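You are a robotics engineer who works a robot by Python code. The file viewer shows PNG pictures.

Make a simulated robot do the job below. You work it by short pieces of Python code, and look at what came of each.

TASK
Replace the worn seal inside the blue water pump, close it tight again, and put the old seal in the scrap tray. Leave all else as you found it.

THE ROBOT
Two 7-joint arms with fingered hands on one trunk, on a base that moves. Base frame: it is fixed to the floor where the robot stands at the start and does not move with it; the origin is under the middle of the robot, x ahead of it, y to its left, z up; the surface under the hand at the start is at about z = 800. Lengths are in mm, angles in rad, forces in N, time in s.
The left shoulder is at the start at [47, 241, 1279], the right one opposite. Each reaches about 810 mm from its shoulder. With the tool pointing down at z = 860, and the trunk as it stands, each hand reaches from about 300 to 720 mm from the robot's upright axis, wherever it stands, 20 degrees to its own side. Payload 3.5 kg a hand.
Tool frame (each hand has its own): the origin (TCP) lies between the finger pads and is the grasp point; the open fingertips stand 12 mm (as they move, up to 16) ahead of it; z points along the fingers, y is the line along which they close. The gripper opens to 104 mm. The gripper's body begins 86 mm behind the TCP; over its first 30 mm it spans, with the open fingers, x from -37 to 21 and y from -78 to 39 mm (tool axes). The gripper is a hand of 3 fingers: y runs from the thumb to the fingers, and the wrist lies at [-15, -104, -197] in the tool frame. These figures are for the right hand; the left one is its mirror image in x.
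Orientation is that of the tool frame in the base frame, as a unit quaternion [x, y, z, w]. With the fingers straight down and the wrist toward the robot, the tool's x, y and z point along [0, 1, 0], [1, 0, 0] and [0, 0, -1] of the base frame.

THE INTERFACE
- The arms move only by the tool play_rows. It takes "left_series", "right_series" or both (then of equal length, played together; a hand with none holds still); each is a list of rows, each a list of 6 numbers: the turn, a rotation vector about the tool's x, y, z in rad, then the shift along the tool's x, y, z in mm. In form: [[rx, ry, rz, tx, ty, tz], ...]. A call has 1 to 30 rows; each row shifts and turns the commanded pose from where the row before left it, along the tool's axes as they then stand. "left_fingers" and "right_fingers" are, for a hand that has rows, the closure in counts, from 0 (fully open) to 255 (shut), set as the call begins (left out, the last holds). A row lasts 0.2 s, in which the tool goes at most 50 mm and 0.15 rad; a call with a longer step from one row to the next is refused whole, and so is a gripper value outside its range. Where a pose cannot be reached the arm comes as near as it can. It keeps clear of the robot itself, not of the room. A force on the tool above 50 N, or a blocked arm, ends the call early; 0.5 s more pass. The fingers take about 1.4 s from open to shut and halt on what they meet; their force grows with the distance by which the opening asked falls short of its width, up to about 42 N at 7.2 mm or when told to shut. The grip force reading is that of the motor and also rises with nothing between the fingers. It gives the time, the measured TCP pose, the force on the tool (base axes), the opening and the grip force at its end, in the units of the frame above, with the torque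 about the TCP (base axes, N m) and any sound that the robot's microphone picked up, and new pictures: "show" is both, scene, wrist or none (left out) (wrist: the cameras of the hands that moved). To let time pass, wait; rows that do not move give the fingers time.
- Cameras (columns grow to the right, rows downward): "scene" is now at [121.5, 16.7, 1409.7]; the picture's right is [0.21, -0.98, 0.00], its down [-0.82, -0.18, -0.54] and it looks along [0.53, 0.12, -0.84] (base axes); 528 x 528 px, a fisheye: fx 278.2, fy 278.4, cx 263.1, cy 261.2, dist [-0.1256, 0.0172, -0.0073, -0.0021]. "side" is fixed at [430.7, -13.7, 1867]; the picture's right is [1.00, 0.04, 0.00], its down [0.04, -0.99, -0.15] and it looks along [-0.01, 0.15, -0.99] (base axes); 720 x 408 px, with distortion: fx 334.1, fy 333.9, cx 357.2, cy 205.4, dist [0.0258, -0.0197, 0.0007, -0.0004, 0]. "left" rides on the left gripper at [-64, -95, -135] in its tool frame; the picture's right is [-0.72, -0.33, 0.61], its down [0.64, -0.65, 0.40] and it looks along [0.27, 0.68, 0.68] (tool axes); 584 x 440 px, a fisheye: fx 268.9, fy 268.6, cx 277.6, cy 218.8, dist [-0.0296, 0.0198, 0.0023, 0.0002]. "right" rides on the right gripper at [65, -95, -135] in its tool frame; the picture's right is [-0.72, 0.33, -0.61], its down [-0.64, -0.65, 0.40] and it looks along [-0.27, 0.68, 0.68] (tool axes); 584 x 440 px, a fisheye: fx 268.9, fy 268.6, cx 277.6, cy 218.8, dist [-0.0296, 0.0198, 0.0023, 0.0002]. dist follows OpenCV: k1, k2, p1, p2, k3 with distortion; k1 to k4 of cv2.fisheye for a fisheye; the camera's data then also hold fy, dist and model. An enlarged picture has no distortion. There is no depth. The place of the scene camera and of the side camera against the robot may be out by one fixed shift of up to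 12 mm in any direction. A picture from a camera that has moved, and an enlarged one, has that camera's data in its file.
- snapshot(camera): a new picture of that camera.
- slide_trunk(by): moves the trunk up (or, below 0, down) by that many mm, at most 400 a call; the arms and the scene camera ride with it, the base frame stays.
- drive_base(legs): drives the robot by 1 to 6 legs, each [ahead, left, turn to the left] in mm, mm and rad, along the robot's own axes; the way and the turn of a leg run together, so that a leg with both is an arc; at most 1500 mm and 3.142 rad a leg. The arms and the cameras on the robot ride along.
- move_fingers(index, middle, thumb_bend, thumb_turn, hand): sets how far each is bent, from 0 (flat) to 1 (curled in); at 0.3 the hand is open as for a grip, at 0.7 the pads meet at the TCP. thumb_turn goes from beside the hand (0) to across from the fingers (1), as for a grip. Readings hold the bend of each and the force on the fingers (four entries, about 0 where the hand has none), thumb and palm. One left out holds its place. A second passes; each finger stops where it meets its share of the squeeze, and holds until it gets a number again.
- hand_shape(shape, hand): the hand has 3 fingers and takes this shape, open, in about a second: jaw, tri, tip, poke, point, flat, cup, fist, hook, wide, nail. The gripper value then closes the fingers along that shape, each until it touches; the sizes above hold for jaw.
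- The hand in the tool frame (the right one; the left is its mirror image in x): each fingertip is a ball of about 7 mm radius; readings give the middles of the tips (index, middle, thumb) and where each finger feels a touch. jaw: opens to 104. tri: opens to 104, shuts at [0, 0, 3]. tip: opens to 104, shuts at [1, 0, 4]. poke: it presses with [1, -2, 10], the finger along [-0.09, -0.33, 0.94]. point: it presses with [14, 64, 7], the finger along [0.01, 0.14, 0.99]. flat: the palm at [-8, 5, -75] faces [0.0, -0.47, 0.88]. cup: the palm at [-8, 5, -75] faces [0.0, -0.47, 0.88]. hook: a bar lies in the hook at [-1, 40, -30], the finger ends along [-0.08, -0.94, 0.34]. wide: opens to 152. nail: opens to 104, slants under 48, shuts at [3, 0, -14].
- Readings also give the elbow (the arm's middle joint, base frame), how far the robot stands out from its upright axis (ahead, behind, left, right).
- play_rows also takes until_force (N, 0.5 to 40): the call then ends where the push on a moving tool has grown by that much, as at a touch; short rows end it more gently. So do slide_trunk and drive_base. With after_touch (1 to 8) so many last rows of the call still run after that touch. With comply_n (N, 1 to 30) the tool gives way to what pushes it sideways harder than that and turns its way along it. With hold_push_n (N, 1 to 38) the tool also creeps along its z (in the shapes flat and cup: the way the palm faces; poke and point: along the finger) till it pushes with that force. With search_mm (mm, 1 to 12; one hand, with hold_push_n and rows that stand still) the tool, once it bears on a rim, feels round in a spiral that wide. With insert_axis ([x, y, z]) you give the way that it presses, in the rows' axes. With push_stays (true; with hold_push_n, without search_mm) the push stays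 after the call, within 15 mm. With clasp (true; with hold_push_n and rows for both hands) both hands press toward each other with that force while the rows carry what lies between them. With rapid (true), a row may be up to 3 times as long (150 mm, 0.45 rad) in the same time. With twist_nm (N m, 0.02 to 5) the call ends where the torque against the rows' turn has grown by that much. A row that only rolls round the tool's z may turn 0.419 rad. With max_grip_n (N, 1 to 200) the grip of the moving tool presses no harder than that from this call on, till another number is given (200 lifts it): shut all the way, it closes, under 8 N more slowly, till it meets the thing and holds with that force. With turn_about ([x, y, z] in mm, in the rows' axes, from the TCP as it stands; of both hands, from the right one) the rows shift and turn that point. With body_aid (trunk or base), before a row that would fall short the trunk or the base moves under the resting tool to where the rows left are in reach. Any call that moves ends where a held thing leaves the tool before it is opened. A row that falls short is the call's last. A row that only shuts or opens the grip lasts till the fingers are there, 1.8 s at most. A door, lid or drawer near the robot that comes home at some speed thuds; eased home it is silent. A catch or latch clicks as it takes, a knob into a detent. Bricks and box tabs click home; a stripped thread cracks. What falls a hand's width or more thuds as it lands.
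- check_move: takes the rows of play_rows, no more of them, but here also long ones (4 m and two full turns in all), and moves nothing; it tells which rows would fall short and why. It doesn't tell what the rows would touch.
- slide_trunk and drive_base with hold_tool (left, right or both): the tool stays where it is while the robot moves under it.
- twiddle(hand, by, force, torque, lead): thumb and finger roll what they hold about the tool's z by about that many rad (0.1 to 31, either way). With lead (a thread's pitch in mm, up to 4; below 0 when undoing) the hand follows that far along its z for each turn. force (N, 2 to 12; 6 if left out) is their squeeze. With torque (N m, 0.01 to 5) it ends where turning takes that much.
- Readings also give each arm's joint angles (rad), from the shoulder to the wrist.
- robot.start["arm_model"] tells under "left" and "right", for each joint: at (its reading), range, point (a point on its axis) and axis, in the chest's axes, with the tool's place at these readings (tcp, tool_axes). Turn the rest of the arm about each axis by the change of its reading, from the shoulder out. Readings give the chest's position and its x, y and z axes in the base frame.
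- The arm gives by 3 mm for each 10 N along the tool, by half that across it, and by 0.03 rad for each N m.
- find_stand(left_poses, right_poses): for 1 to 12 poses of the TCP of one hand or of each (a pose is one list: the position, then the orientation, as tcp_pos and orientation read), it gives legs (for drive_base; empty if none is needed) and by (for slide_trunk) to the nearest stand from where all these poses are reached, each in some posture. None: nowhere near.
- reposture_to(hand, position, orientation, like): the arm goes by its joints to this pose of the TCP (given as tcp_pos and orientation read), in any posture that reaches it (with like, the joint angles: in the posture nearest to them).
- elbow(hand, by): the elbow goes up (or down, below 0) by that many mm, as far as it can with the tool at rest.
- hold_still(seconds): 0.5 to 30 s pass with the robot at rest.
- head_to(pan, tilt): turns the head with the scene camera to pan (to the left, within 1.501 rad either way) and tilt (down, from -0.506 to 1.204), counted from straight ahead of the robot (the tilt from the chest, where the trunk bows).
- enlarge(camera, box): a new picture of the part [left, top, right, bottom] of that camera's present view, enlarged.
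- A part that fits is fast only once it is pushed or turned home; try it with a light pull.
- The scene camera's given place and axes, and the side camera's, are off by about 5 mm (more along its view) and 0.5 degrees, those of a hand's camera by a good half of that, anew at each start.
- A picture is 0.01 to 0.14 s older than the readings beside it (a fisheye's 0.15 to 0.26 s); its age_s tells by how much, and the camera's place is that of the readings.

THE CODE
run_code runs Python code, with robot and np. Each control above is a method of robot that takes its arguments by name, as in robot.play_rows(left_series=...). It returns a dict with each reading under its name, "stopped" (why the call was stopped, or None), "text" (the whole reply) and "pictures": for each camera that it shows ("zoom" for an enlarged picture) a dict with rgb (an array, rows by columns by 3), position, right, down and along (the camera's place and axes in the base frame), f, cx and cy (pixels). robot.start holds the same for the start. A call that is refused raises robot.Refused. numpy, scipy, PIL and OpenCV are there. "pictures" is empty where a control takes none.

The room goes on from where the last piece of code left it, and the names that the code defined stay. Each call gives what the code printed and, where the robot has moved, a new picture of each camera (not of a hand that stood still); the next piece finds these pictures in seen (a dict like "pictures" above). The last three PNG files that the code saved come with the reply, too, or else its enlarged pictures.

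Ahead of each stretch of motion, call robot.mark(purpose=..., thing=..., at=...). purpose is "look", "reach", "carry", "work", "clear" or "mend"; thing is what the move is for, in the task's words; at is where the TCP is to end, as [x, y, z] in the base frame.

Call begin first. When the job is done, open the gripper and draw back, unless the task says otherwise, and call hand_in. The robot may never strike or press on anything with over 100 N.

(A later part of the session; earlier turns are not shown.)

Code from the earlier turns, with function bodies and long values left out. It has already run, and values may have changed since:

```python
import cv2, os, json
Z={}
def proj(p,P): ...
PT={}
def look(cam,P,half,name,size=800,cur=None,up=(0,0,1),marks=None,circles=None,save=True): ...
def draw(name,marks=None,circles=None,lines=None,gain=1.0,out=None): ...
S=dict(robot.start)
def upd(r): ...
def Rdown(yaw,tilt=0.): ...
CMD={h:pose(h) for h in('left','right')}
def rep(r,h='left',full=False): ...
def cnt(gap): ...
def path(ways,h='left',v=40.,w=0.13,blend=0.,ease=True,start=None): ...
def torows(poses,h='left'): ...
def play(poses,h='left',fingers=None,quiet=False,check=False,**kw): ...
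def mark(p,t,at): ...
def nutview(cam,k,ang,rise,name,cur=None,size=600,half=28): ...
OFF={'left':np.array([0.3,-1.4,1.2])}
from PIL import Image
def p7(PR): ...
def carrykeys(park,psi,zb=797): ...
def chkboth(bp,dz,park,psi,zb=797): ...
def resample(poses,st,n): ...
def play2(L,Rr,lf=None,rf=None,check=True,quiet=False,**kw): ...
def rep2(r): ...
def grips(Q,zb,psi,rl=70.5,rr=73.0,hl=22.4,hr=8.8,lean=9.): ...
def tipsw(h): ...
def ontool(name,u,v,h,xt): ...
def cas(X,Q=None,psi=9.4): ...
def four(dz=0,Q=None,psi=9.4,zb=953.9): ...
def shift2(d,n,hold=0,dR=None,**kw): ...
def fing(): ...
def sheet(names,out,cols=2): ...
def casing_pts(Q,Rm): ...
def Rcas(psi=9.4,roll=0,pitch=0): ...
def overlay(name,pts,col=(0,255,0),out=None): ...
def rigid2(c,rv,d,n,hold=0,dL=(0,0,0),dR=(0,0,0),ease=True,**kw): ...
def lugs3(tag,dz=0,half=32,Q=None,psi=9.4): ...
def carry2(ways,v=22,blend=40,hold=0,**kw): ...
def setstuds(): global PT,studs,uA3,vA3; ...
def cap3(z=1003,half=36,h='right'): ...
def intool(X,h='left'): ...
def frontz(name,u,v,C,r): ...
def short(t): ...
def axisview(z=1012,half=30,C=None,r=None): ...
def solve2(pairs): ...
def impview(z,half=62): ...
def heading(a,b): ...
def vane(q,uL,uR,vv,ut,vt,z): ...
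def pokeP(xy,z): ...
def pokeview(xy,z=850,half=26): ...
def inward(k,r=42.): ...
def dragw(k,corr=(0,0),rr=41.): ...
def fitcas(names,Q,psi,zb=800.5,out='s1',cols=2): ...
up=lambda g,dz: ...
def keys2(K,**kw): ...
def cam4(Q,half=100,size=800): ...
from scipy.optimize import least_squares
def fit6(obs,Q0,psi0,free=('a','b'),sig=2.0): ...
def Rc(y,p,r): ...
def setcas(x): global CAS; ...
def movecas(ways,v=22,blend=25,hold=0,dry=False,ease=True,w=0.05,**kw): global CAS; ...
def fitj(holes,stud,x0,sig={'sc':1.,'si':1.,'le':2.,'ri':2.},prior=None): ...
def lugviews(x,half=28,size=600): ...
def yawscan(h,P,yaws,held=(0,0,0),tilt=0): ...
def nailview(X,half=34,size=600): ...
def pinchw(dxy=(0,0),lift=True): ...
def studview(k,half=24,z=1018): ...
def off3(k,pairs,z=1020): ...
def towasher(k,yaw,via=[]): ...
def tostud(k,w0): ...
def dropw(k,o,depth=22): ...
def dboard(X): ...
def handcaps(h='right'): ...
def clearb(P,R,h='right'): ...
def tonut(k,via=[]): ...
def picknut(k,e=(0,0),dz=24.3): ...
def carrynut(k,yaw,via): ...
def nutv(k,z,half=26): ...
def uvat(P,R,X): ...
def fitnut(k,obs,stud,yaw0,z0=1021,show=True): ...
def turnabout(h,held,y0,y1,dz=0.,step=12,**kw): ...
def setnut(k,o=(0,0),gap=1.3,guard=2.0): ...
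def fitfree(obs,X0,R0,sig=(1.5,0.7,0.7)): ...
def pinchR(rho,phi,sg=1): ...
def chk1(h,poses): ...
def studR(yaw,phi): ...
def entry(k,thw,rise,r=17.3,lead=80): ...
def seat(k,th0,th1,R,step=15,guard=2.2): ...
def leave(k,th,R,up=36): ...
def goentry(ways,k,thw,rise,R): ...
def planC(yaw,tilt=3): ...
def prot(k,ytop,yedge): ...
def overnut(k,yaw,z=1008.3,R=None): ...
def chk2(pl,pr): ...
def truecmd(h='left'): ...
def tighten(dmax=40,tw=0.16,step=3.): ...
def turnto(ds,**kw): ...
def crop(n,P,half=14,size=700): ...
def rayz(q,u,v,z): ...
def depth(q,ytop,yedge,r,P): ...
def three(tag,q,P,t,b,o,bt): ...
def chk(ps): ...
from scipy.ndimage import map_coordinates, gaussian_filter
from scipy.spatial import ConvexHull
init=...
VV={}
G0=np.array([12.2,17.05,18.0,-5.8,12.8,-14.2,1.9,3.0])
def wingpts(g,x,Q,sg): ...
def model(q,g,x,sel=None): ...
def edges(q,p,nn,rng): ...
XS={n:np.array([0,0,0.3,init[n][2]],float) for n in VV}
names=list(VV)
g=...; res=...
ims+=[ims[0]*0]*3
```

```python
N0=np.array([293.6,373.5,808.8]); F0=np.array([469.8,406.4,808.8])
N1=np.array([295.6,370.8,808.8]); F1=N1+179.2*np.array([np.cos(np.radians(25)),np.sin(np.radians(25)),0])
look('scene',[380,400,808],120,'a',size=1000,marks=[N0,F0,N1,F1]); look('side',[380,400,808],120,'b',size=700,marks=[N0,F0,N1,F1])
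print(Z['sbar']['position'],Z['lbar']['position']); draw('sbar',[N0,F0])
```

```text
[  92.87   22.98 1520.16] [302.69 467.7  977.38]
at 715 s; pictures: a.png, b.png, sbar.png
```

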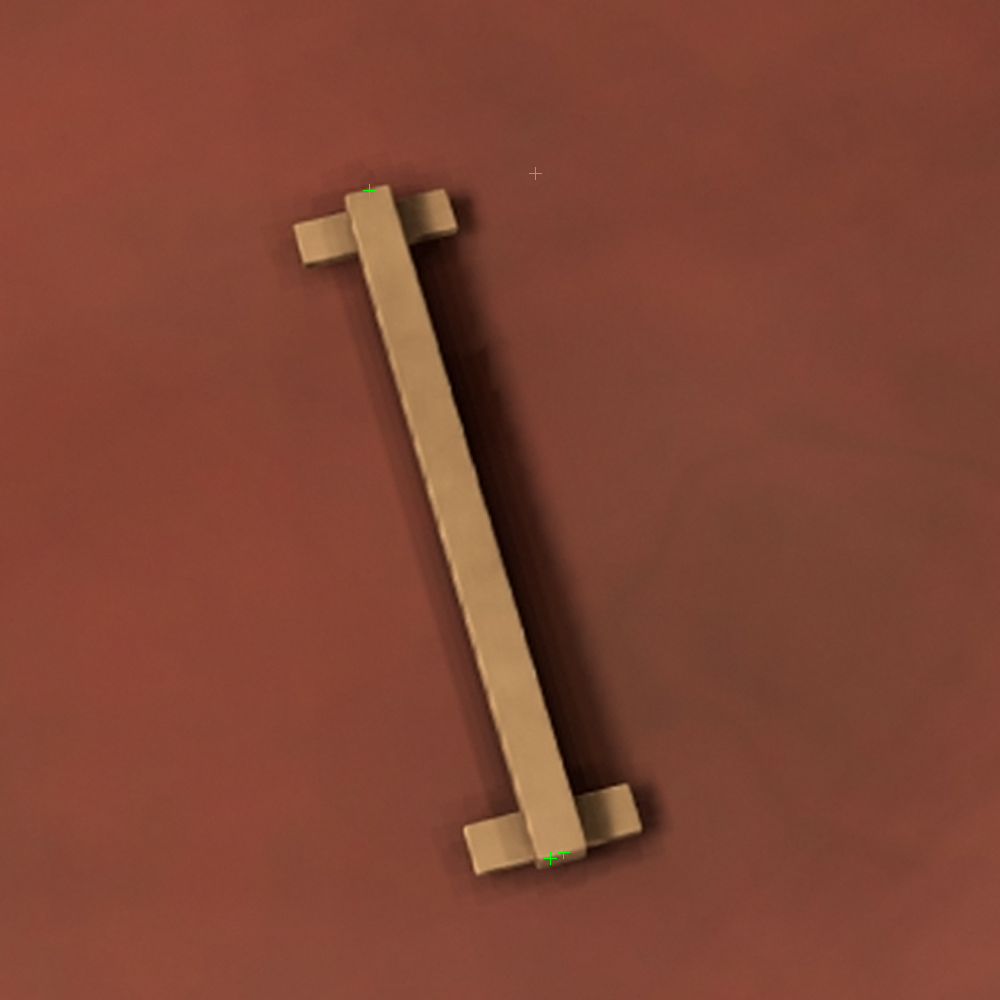

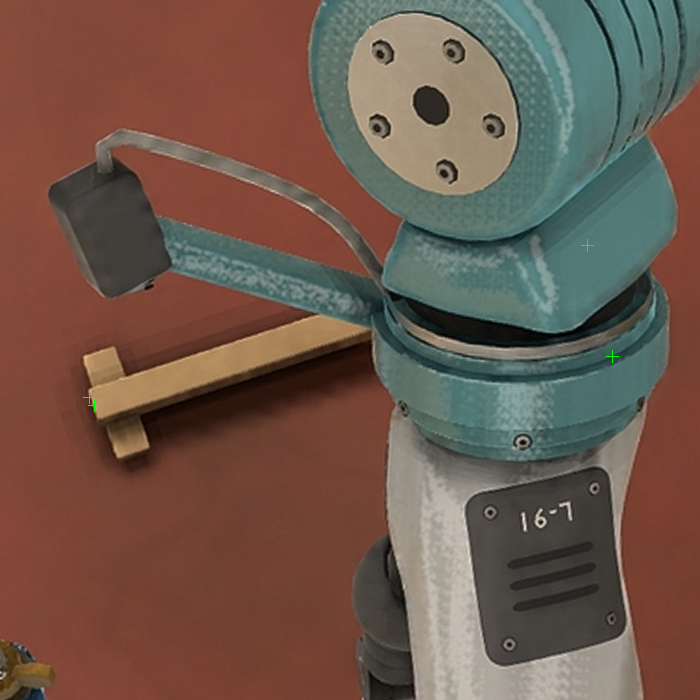

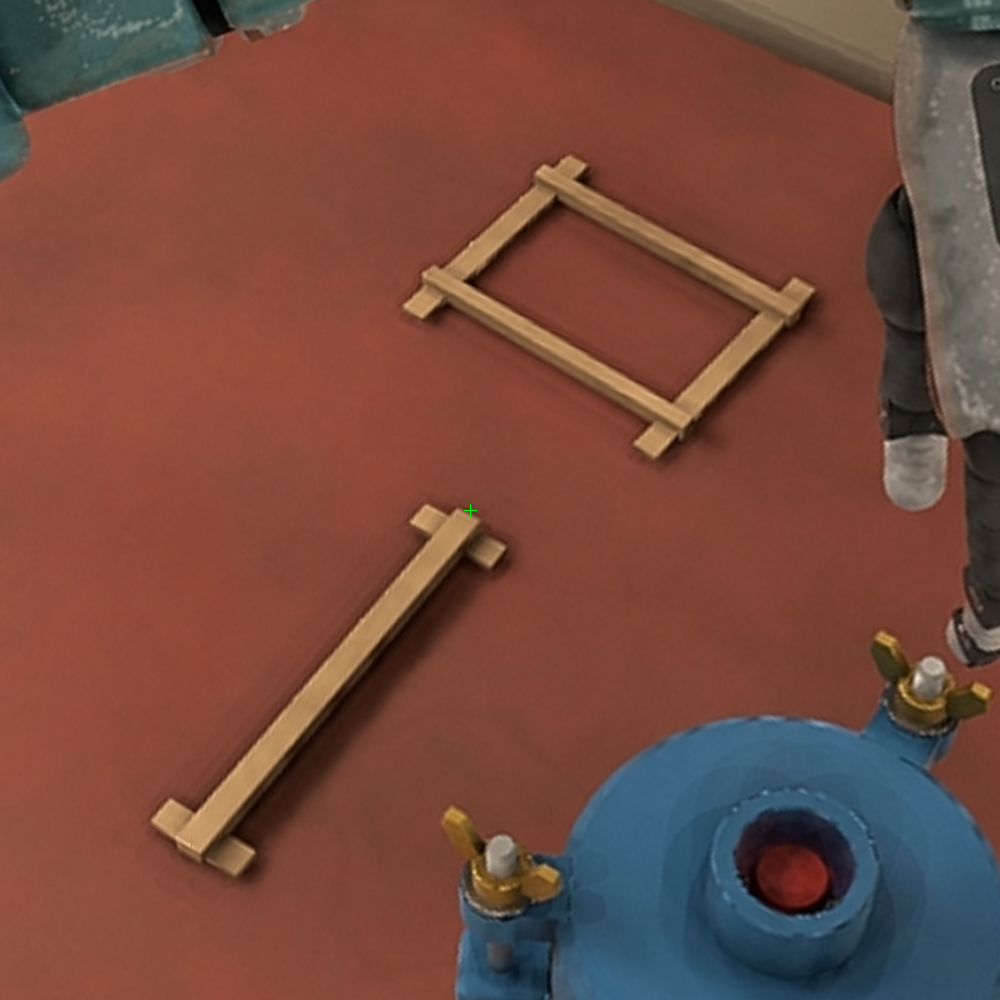

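```python
OFF['left']=np.zeros(3)
piv=N1[:2]+8*np.array([np.cos(np.radians(25)),np.sin(np.radians(25))])
def barpose(a,z=813.0):
    u=np.array([np.cos(np.radians(a)),np.sin(np.radians(a))]); return (np.r_[piv+142*u,z],Rdown(a-90))
p=path([(np.array([430,330,1020.]),Rdown(-65)),barpose(25,865),barpose(25,813)],'left',v=40,w=0.1,blend=26)
aend=np.degrees(np.arctan2(F0[1]-piv[1],F0[0]-piv[0]))-np.degrees(7.3/142); print(aend)
p2=[barpose(a) for a in np.r_[24,22.3,np.linspace(20,aend+1,6),aend]]
c=chk(p+p2); print(len(p),c); assert c=='OK'
mark('mend','wooden bar',p2[-1][0])
r=play(p,'left',fingers=cnt(26)); print(tipsw('left'))
if not r.get('stopped') and np.linalg.norm(S['left_ft_force'])<3:
    r=play(p2+[p2[-1]],'left')
look('scene',[380,400,808],120,'a',size=1000,marks=[N0,F0])
```

```text
7.977556373735576
12 OK
t=718.3 stop=None P=[431.3 434.4 812. ] yaw=-65.2 z=[  -0.3    -0.48 -100.  ] F=[0.2, 0.2, 0.1] T=[-0.05, -0.01, 0.05] gap=24.6 grip=0.1 ff=[0.0, 0.0, 0.1, 0.1, 0.1, 0.0]
    left joints allow a turn about the tool's z of: [1.047, -2.967]
[array([439.25, 416.69, 807.86]), array([438.28, 441.75, 858.84]), array([422.66, 453.53, 809.14])]
t=720.3 stop=None P=[442.5 393.2 812.9] yaw=-82.1 z=[   0.03   -0.4  -100.  ] F=[0.2, 0.2, -0.6] T=[-0.01, -0.01, -0.02] gap=24.7 grip=0.1 ff=[0.0, 0.0, 0.1, 0.1, 0.1, 0.0]
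    left joints allow a turn about the tool's z of: [0.524, -2.967]
at 720 s; pictures: scene, left, side, a.png
```

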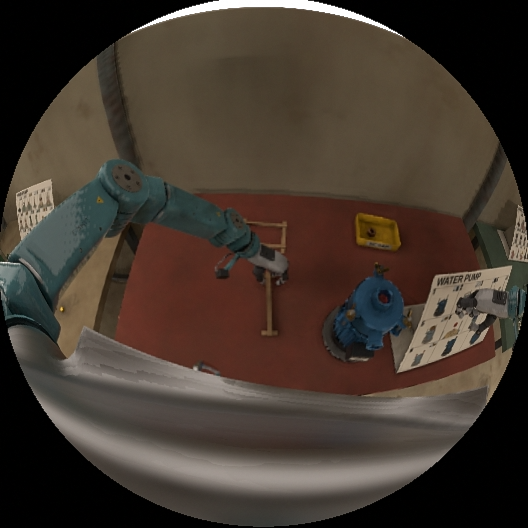

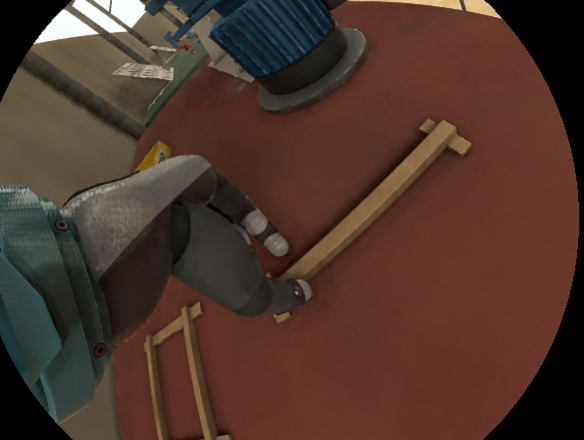

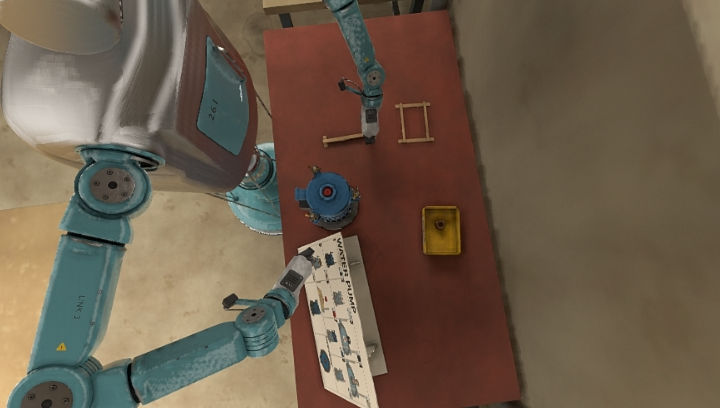

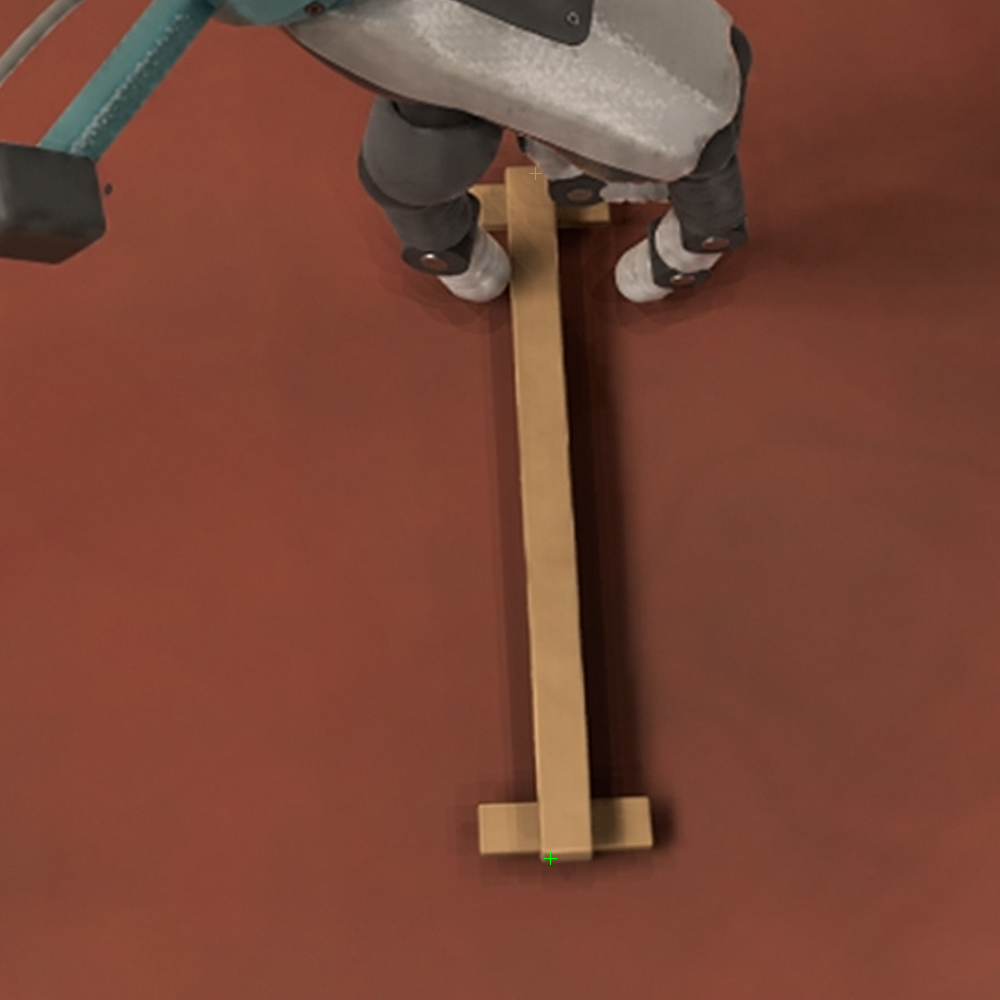

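```python
P0,R0=CMD['left']
pl=path([(P0+[0,1,50],R0),(np.array([395,450,1010.]),Rdown(-65))],'left',v=40,w=0.1,blend=20)
Pr,Rr=CMD['right']; pr=path([(Pr+[-20,-55,15],Rr)],'right',v=12); n=max(len(pl),len(pr)); pl+=[pl[-1]]*(n+1-len(pl)); pr+=[pr[-1]]*(n+1-len(pr))
a=dict(left_series=torows(pl,'left'),right_series=torows(pr,'right'))
t=robot.check_move(**a)['text']; print(t[:200]); assert 'every row' in t
mark('clear','water pump',pl[-1][0])
r=upd(robot.play_rows(**a,left_fingers=0,right_fingers=0)); CMD['left']=pl[-1]; CMD['right']=pr[-1]; rep(r,'left'); rep(r,'right')
look('scene',[339,160,990],115,'a',size=900,marks=[PT[k] for k in 'ABC']); look('right',[339,160,960],125,'b',size=900); look('left',[339,160,950],130,'c',size=900); look('side',[685,86,805],110,'d',size=900)
sheet(list('abcd'),'s1',2)
```

```text
every row is in reach
left fingertips at the last pose, as now bent (base frame): [[404.0, 431.0, 1006.0], [402.0, 457.0, 1057.0], [386.0, 469.0, 1007.0]]
right fingertips at the last pose, as now ben
t=724.8 stop=None P=[ 394.7  449.9 1010.2] yaw=-65.2 z=[   0.28   -0.35 -100.  ] F=[0.2, -1.0, -0.3] T=[0.01, 0.01, 0.03] gap=97.7 grip=0.1 ff=[0.0, 0.1, 0.1, 0.0, 0.1, 0.1]
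    left joints allow a turn about the tool's z of: [6.109, -0.524] | right joints allow a turn about the tool's z of: [0.524, -2.618]
t=724.8 stop=None P=[ 270.1  -97.9 1063.8] yaw=60.1 z=[   0.15    0.58 -100.  ] F=[0.3, -0.5, 0.0] T=[-0.02, 0.0, -0.02] gap=97.8 grip=0.0 ff=[0.1, 0.0, 0.1, 0.0, 0.0, 0.1]
    left joints allow a turn about the tool's z of: [6.109, -0.524] | right joints allow a turn about the tool's z of: [0.524, -2.618]
at 729 s; pictures: scene, right, left, side, c.png, d.png, s1.png
```

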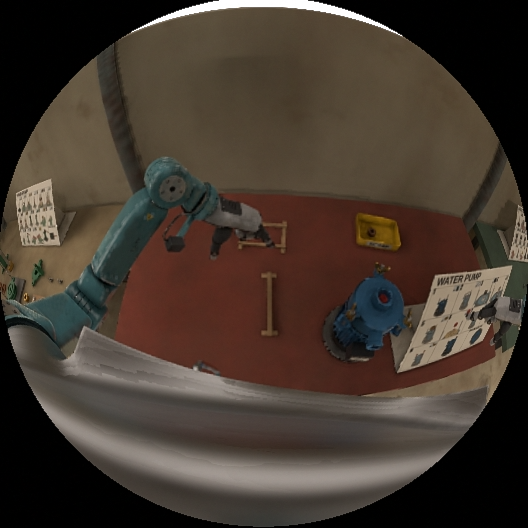

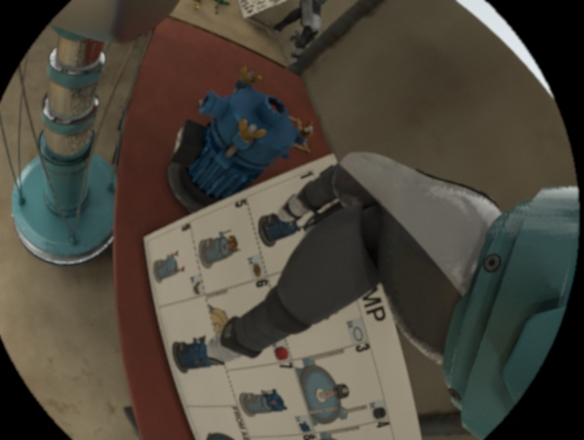

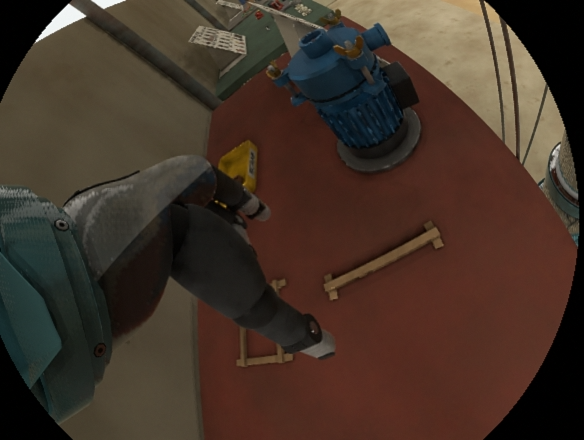

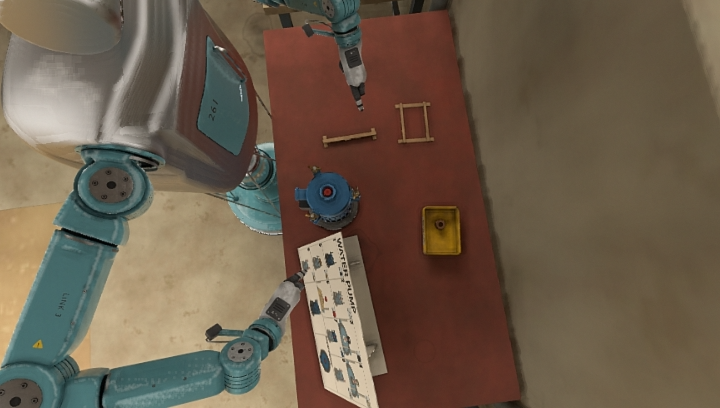

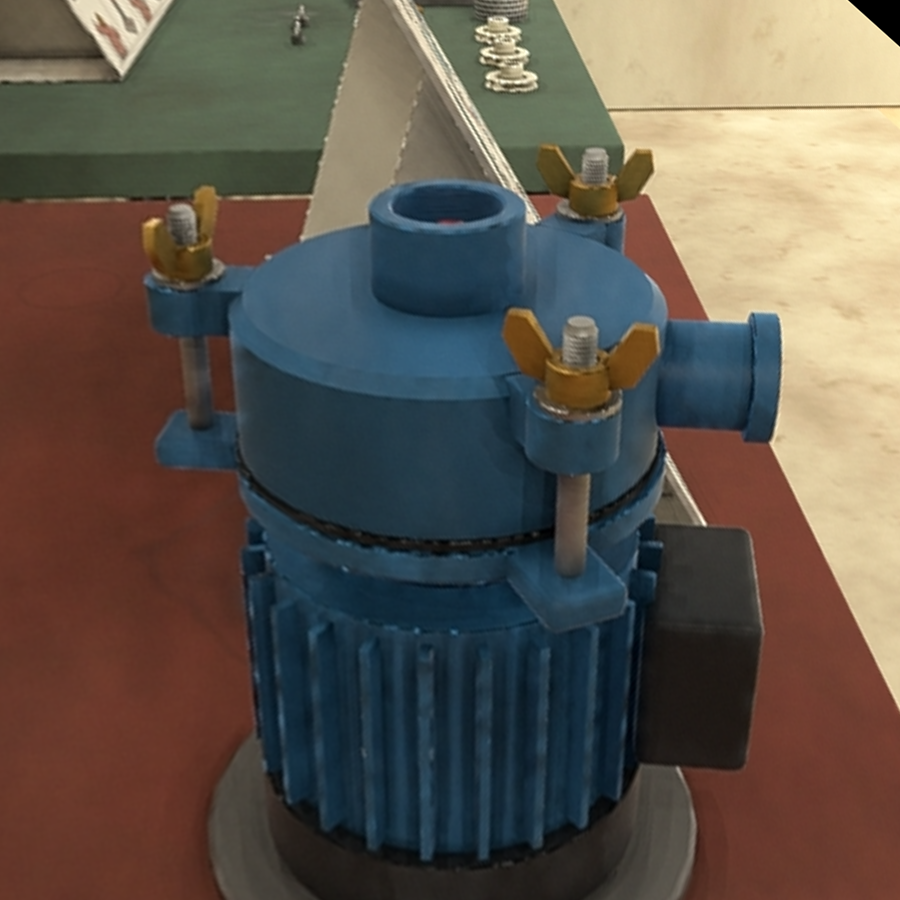

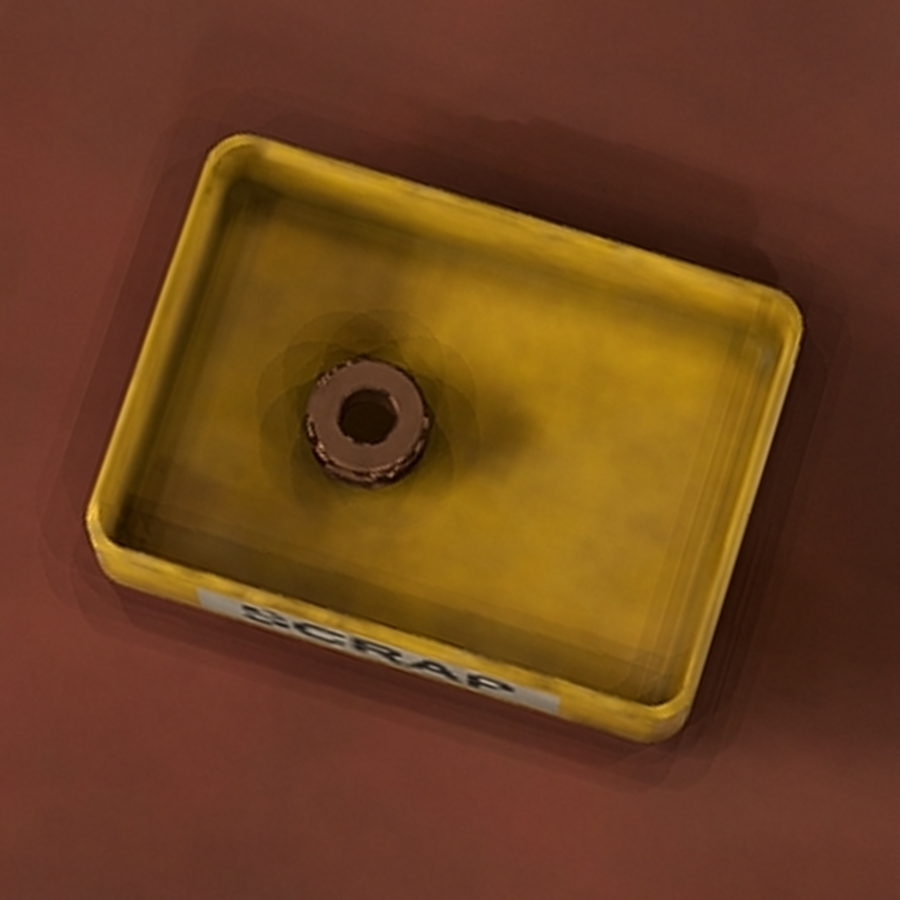

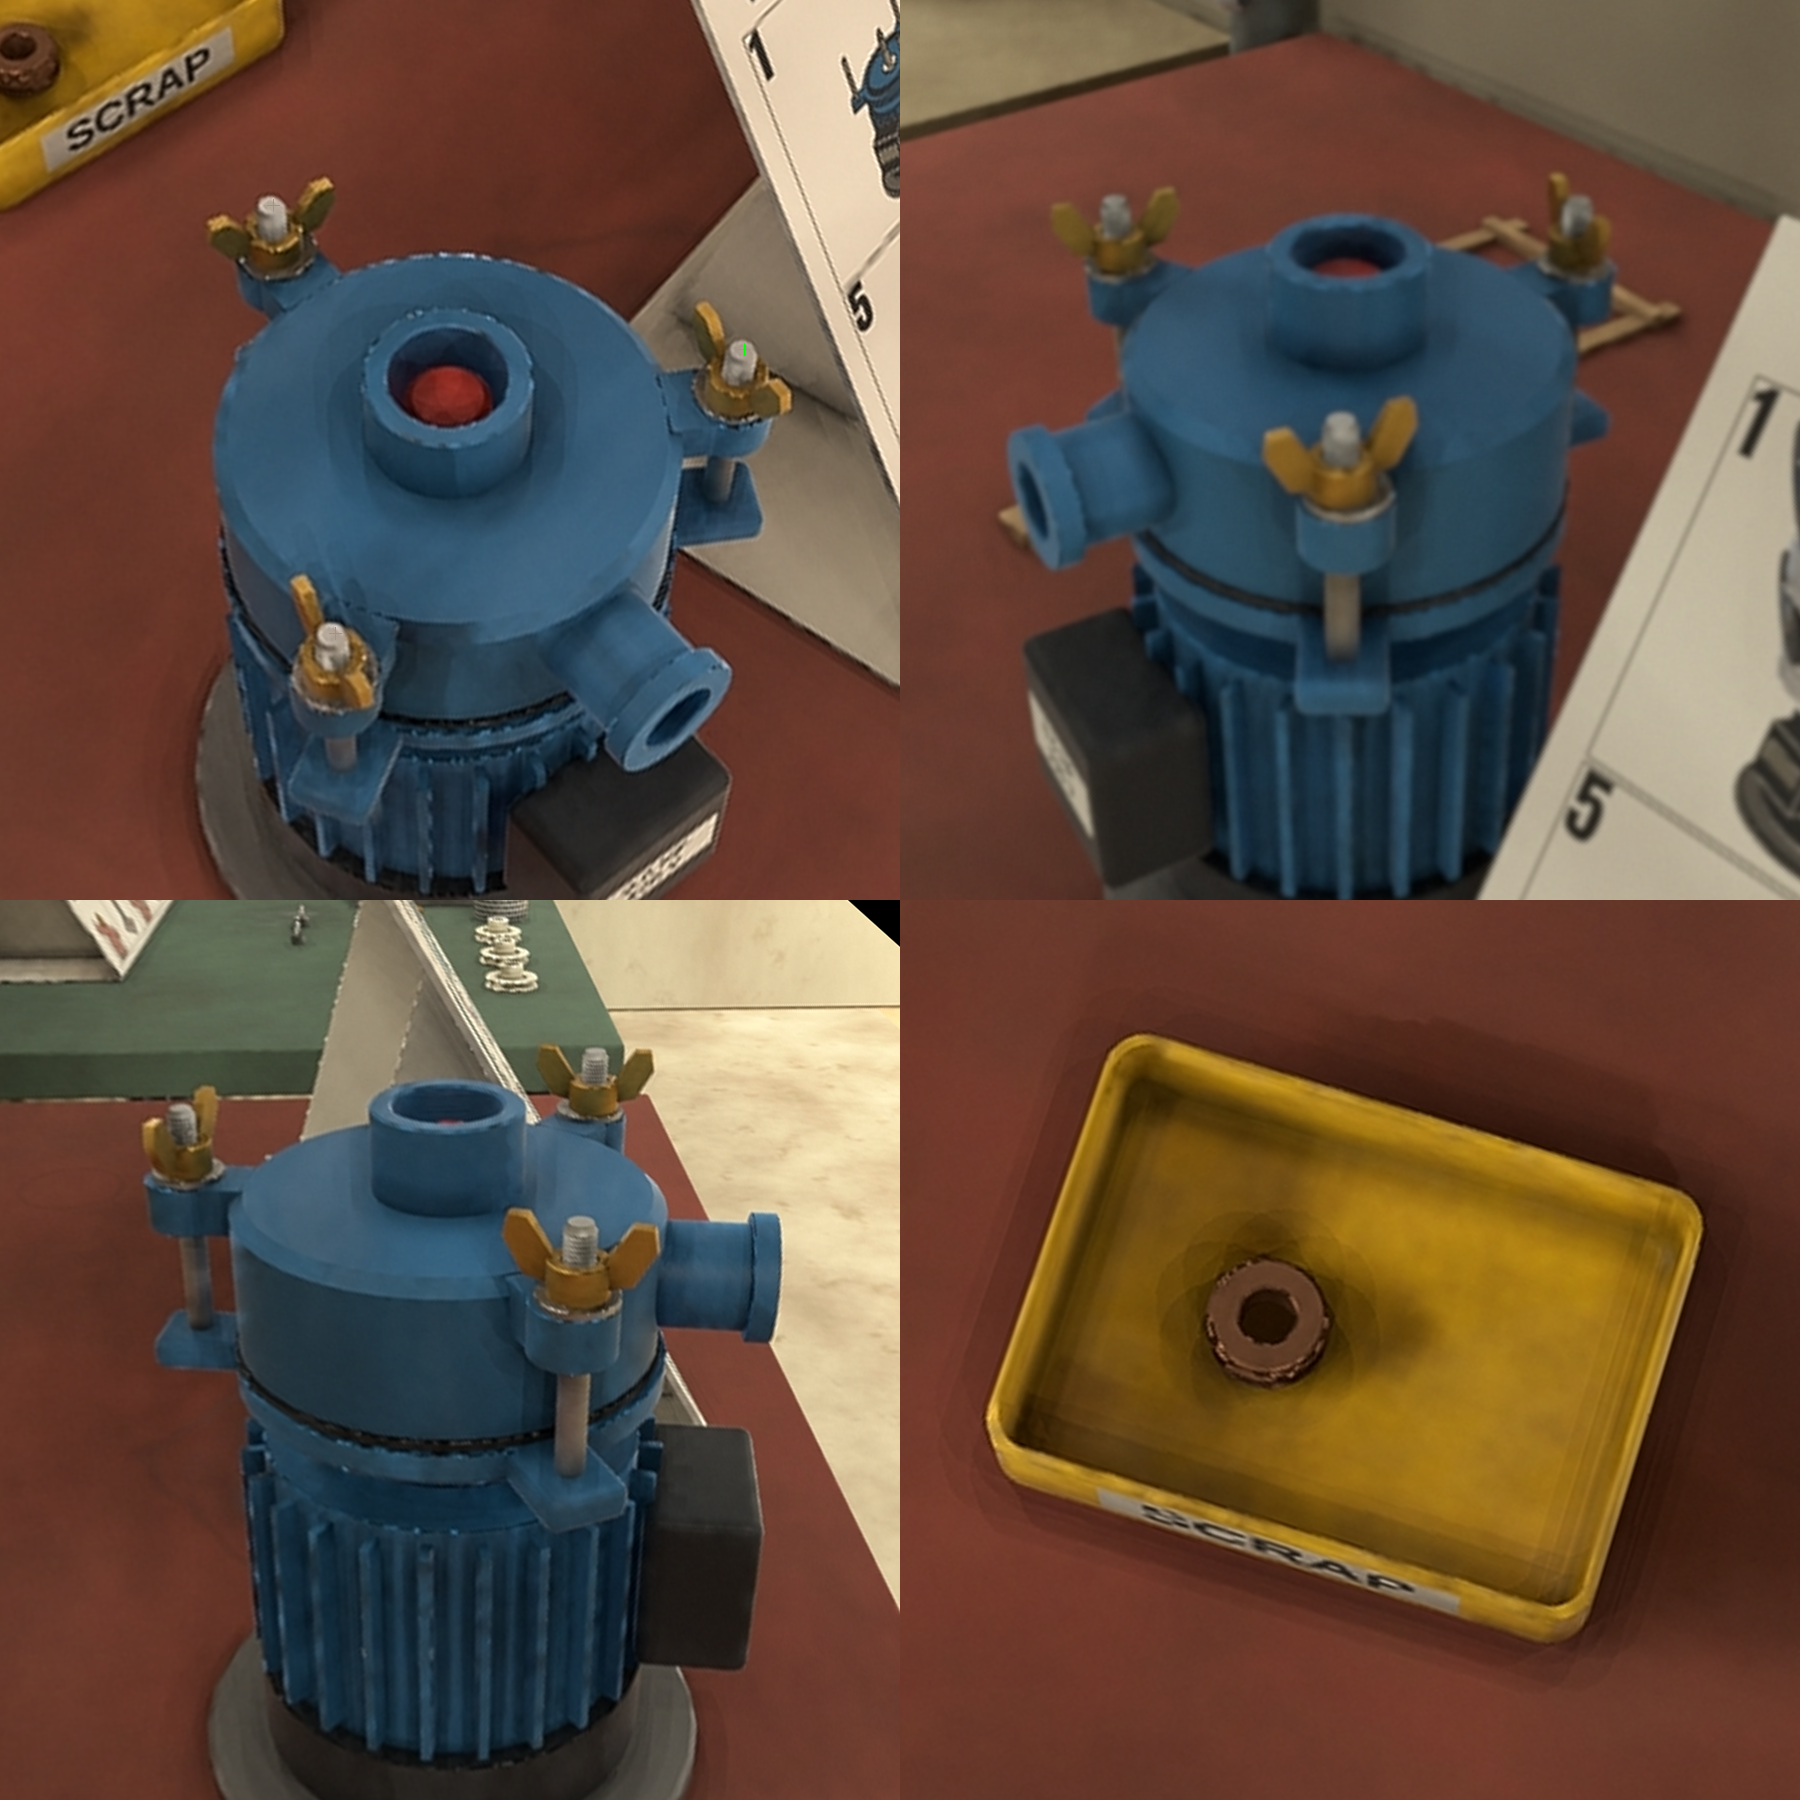

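```python
nutview('scene','A',78,0,'a'); nutview('scene','B',-9.6,0,'b'); nutview('scene','C',-3.7,0,'c')
look('left',[*PT['A'][:2],1008],22,'d',size=600); look('left',[*PT['B'][:2],1008],22,'e',size=600); look('left',[*PT['C'][:2],1008],22,'f',size=600)
sheet(list('abcdef'),'s1',3)
look('scene',[380,400,808],120,'g',size=600,marks=[N0,F0])
```

```text
at 735 s; pictures: f.png, s1.png, g.png
```

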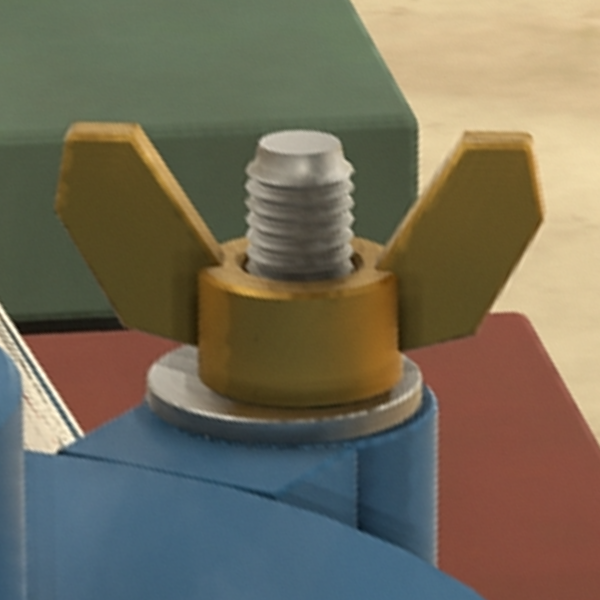

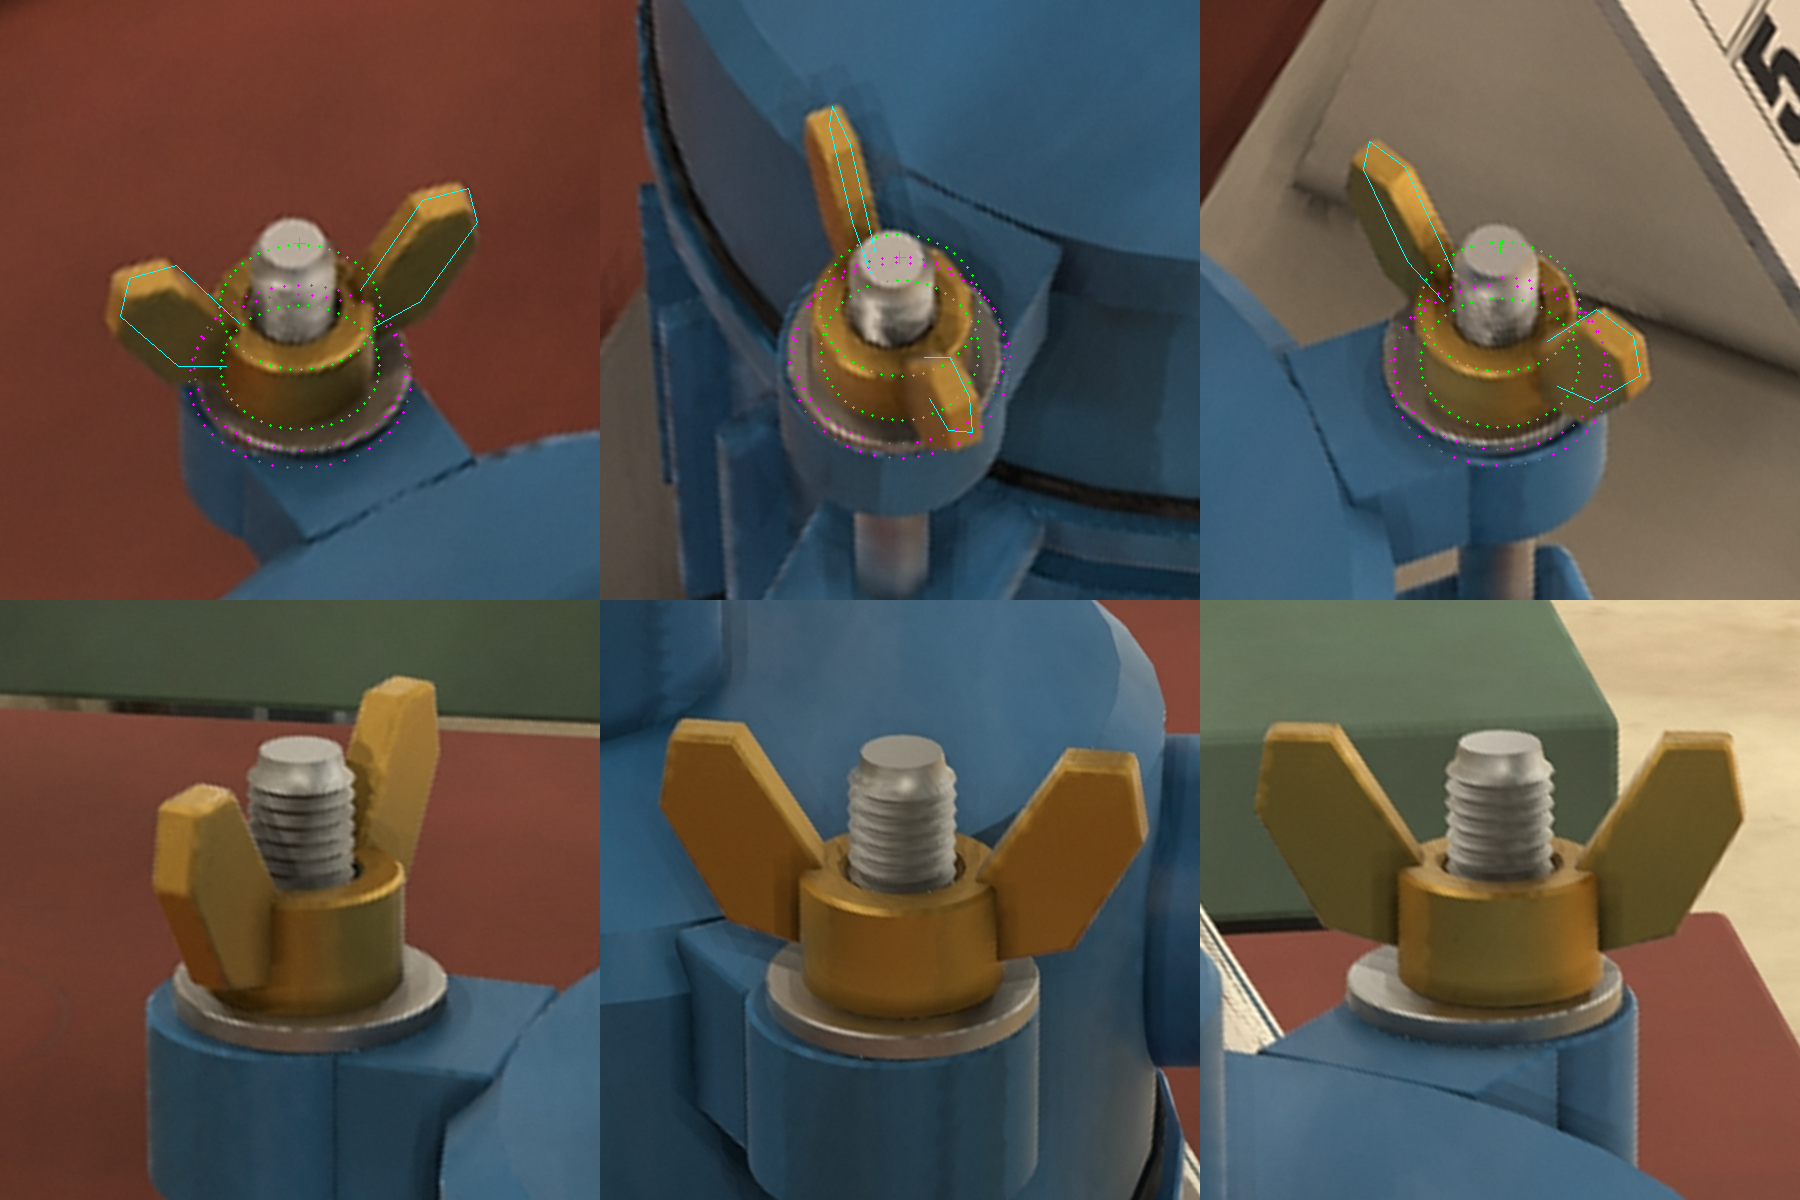

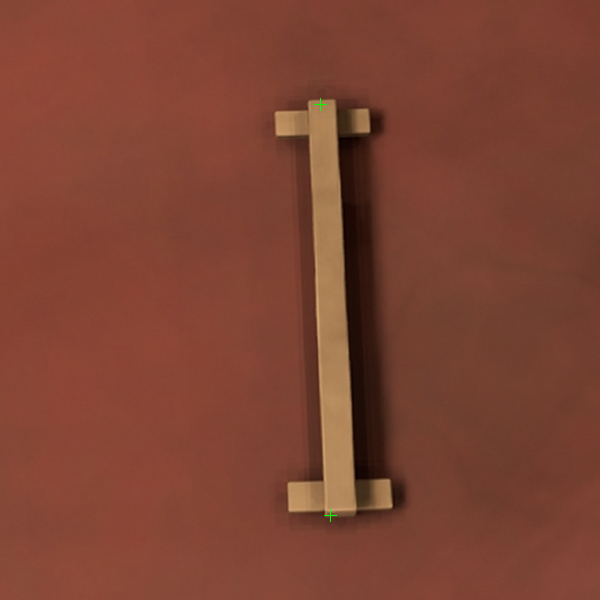

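```python
F={c:[] for c in('scene','side','left','right')}
for i in range(3):
    for c in F:
        p_=robot.snapshot(camera=c)['pictures'][c]; F[c].append(np.asarray(p_['rgb']).astype(float))
        if c in('left','right'): print(c,np.round(p_['position'],2))
out=[]
for c in F:
    a=np.array([cv2.GaussianBlur(x/x.mean()*100,(0,0),1.0) for x in F[c]]); d=np.clip(a.std(0).sum(2)*12,0,255).astype(np.uint8); out.append(cv2.resize(d,(700,520)))
Image.fromarray(np.vstack([np.hstack(out[:2]),np.hstack(out[2:])])).save('diff.png')
```

```text
left [ 295.2  507.9 1145.3]
right [ 166.1 -147.6 1197.2]
left [ 295.2  507.9 1145.3]
right [ 166.1 -147.7 1197.2]
left [ 295.2  507.9 1145.3]
right [ 166.1 -147.7 1197.2]
at 739 s; pictures: diff.png
```

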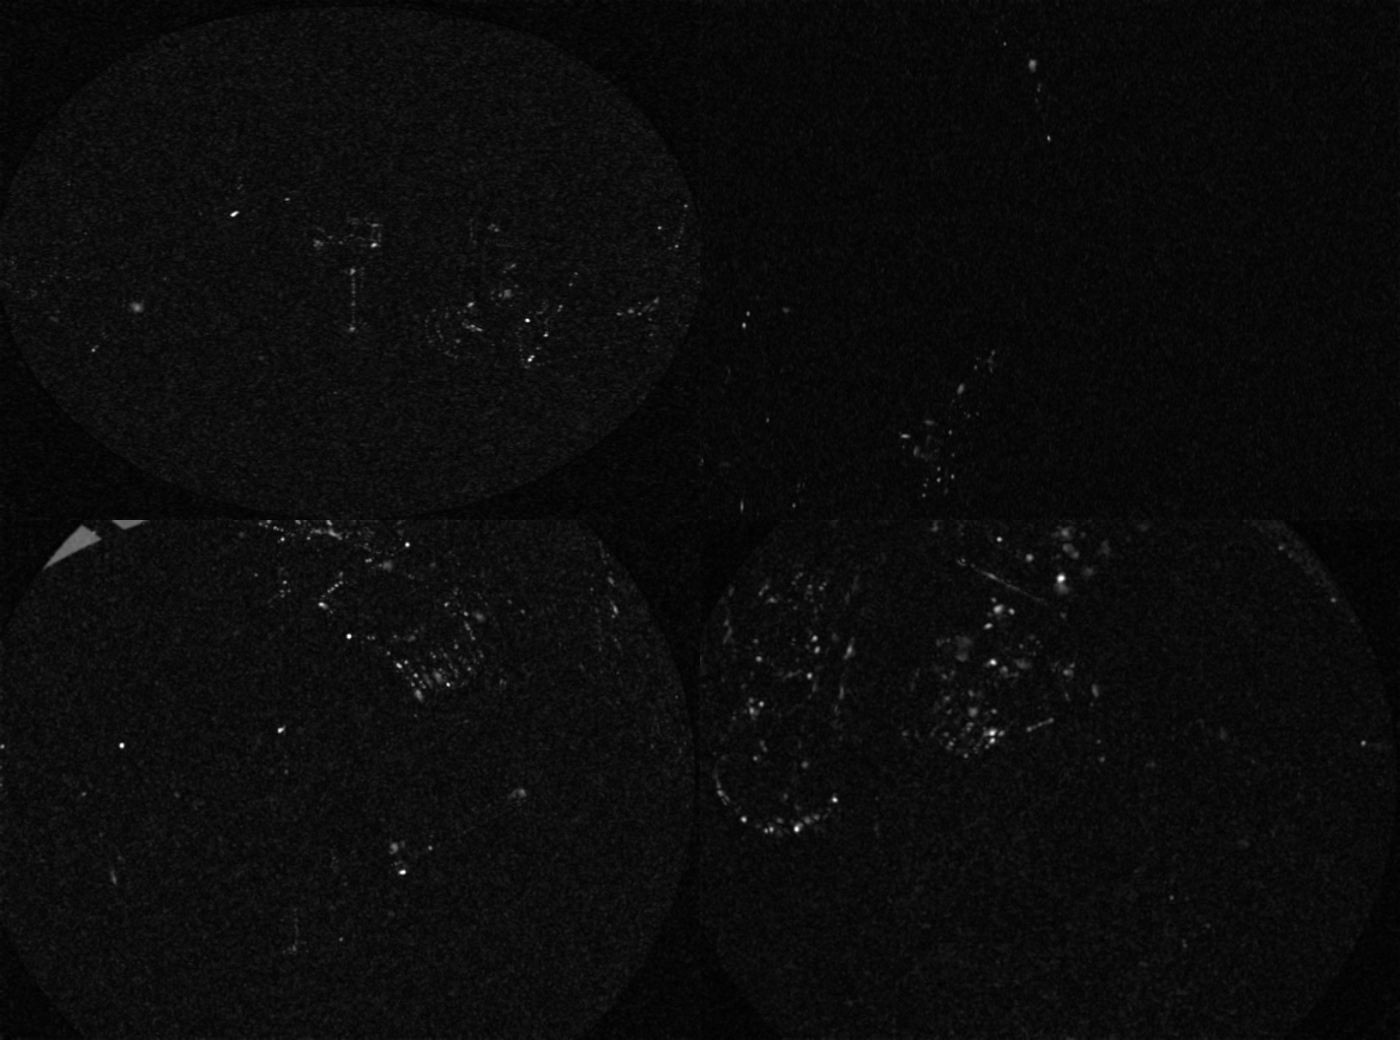

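Request:
hand_in()

```text
Handed in.
```

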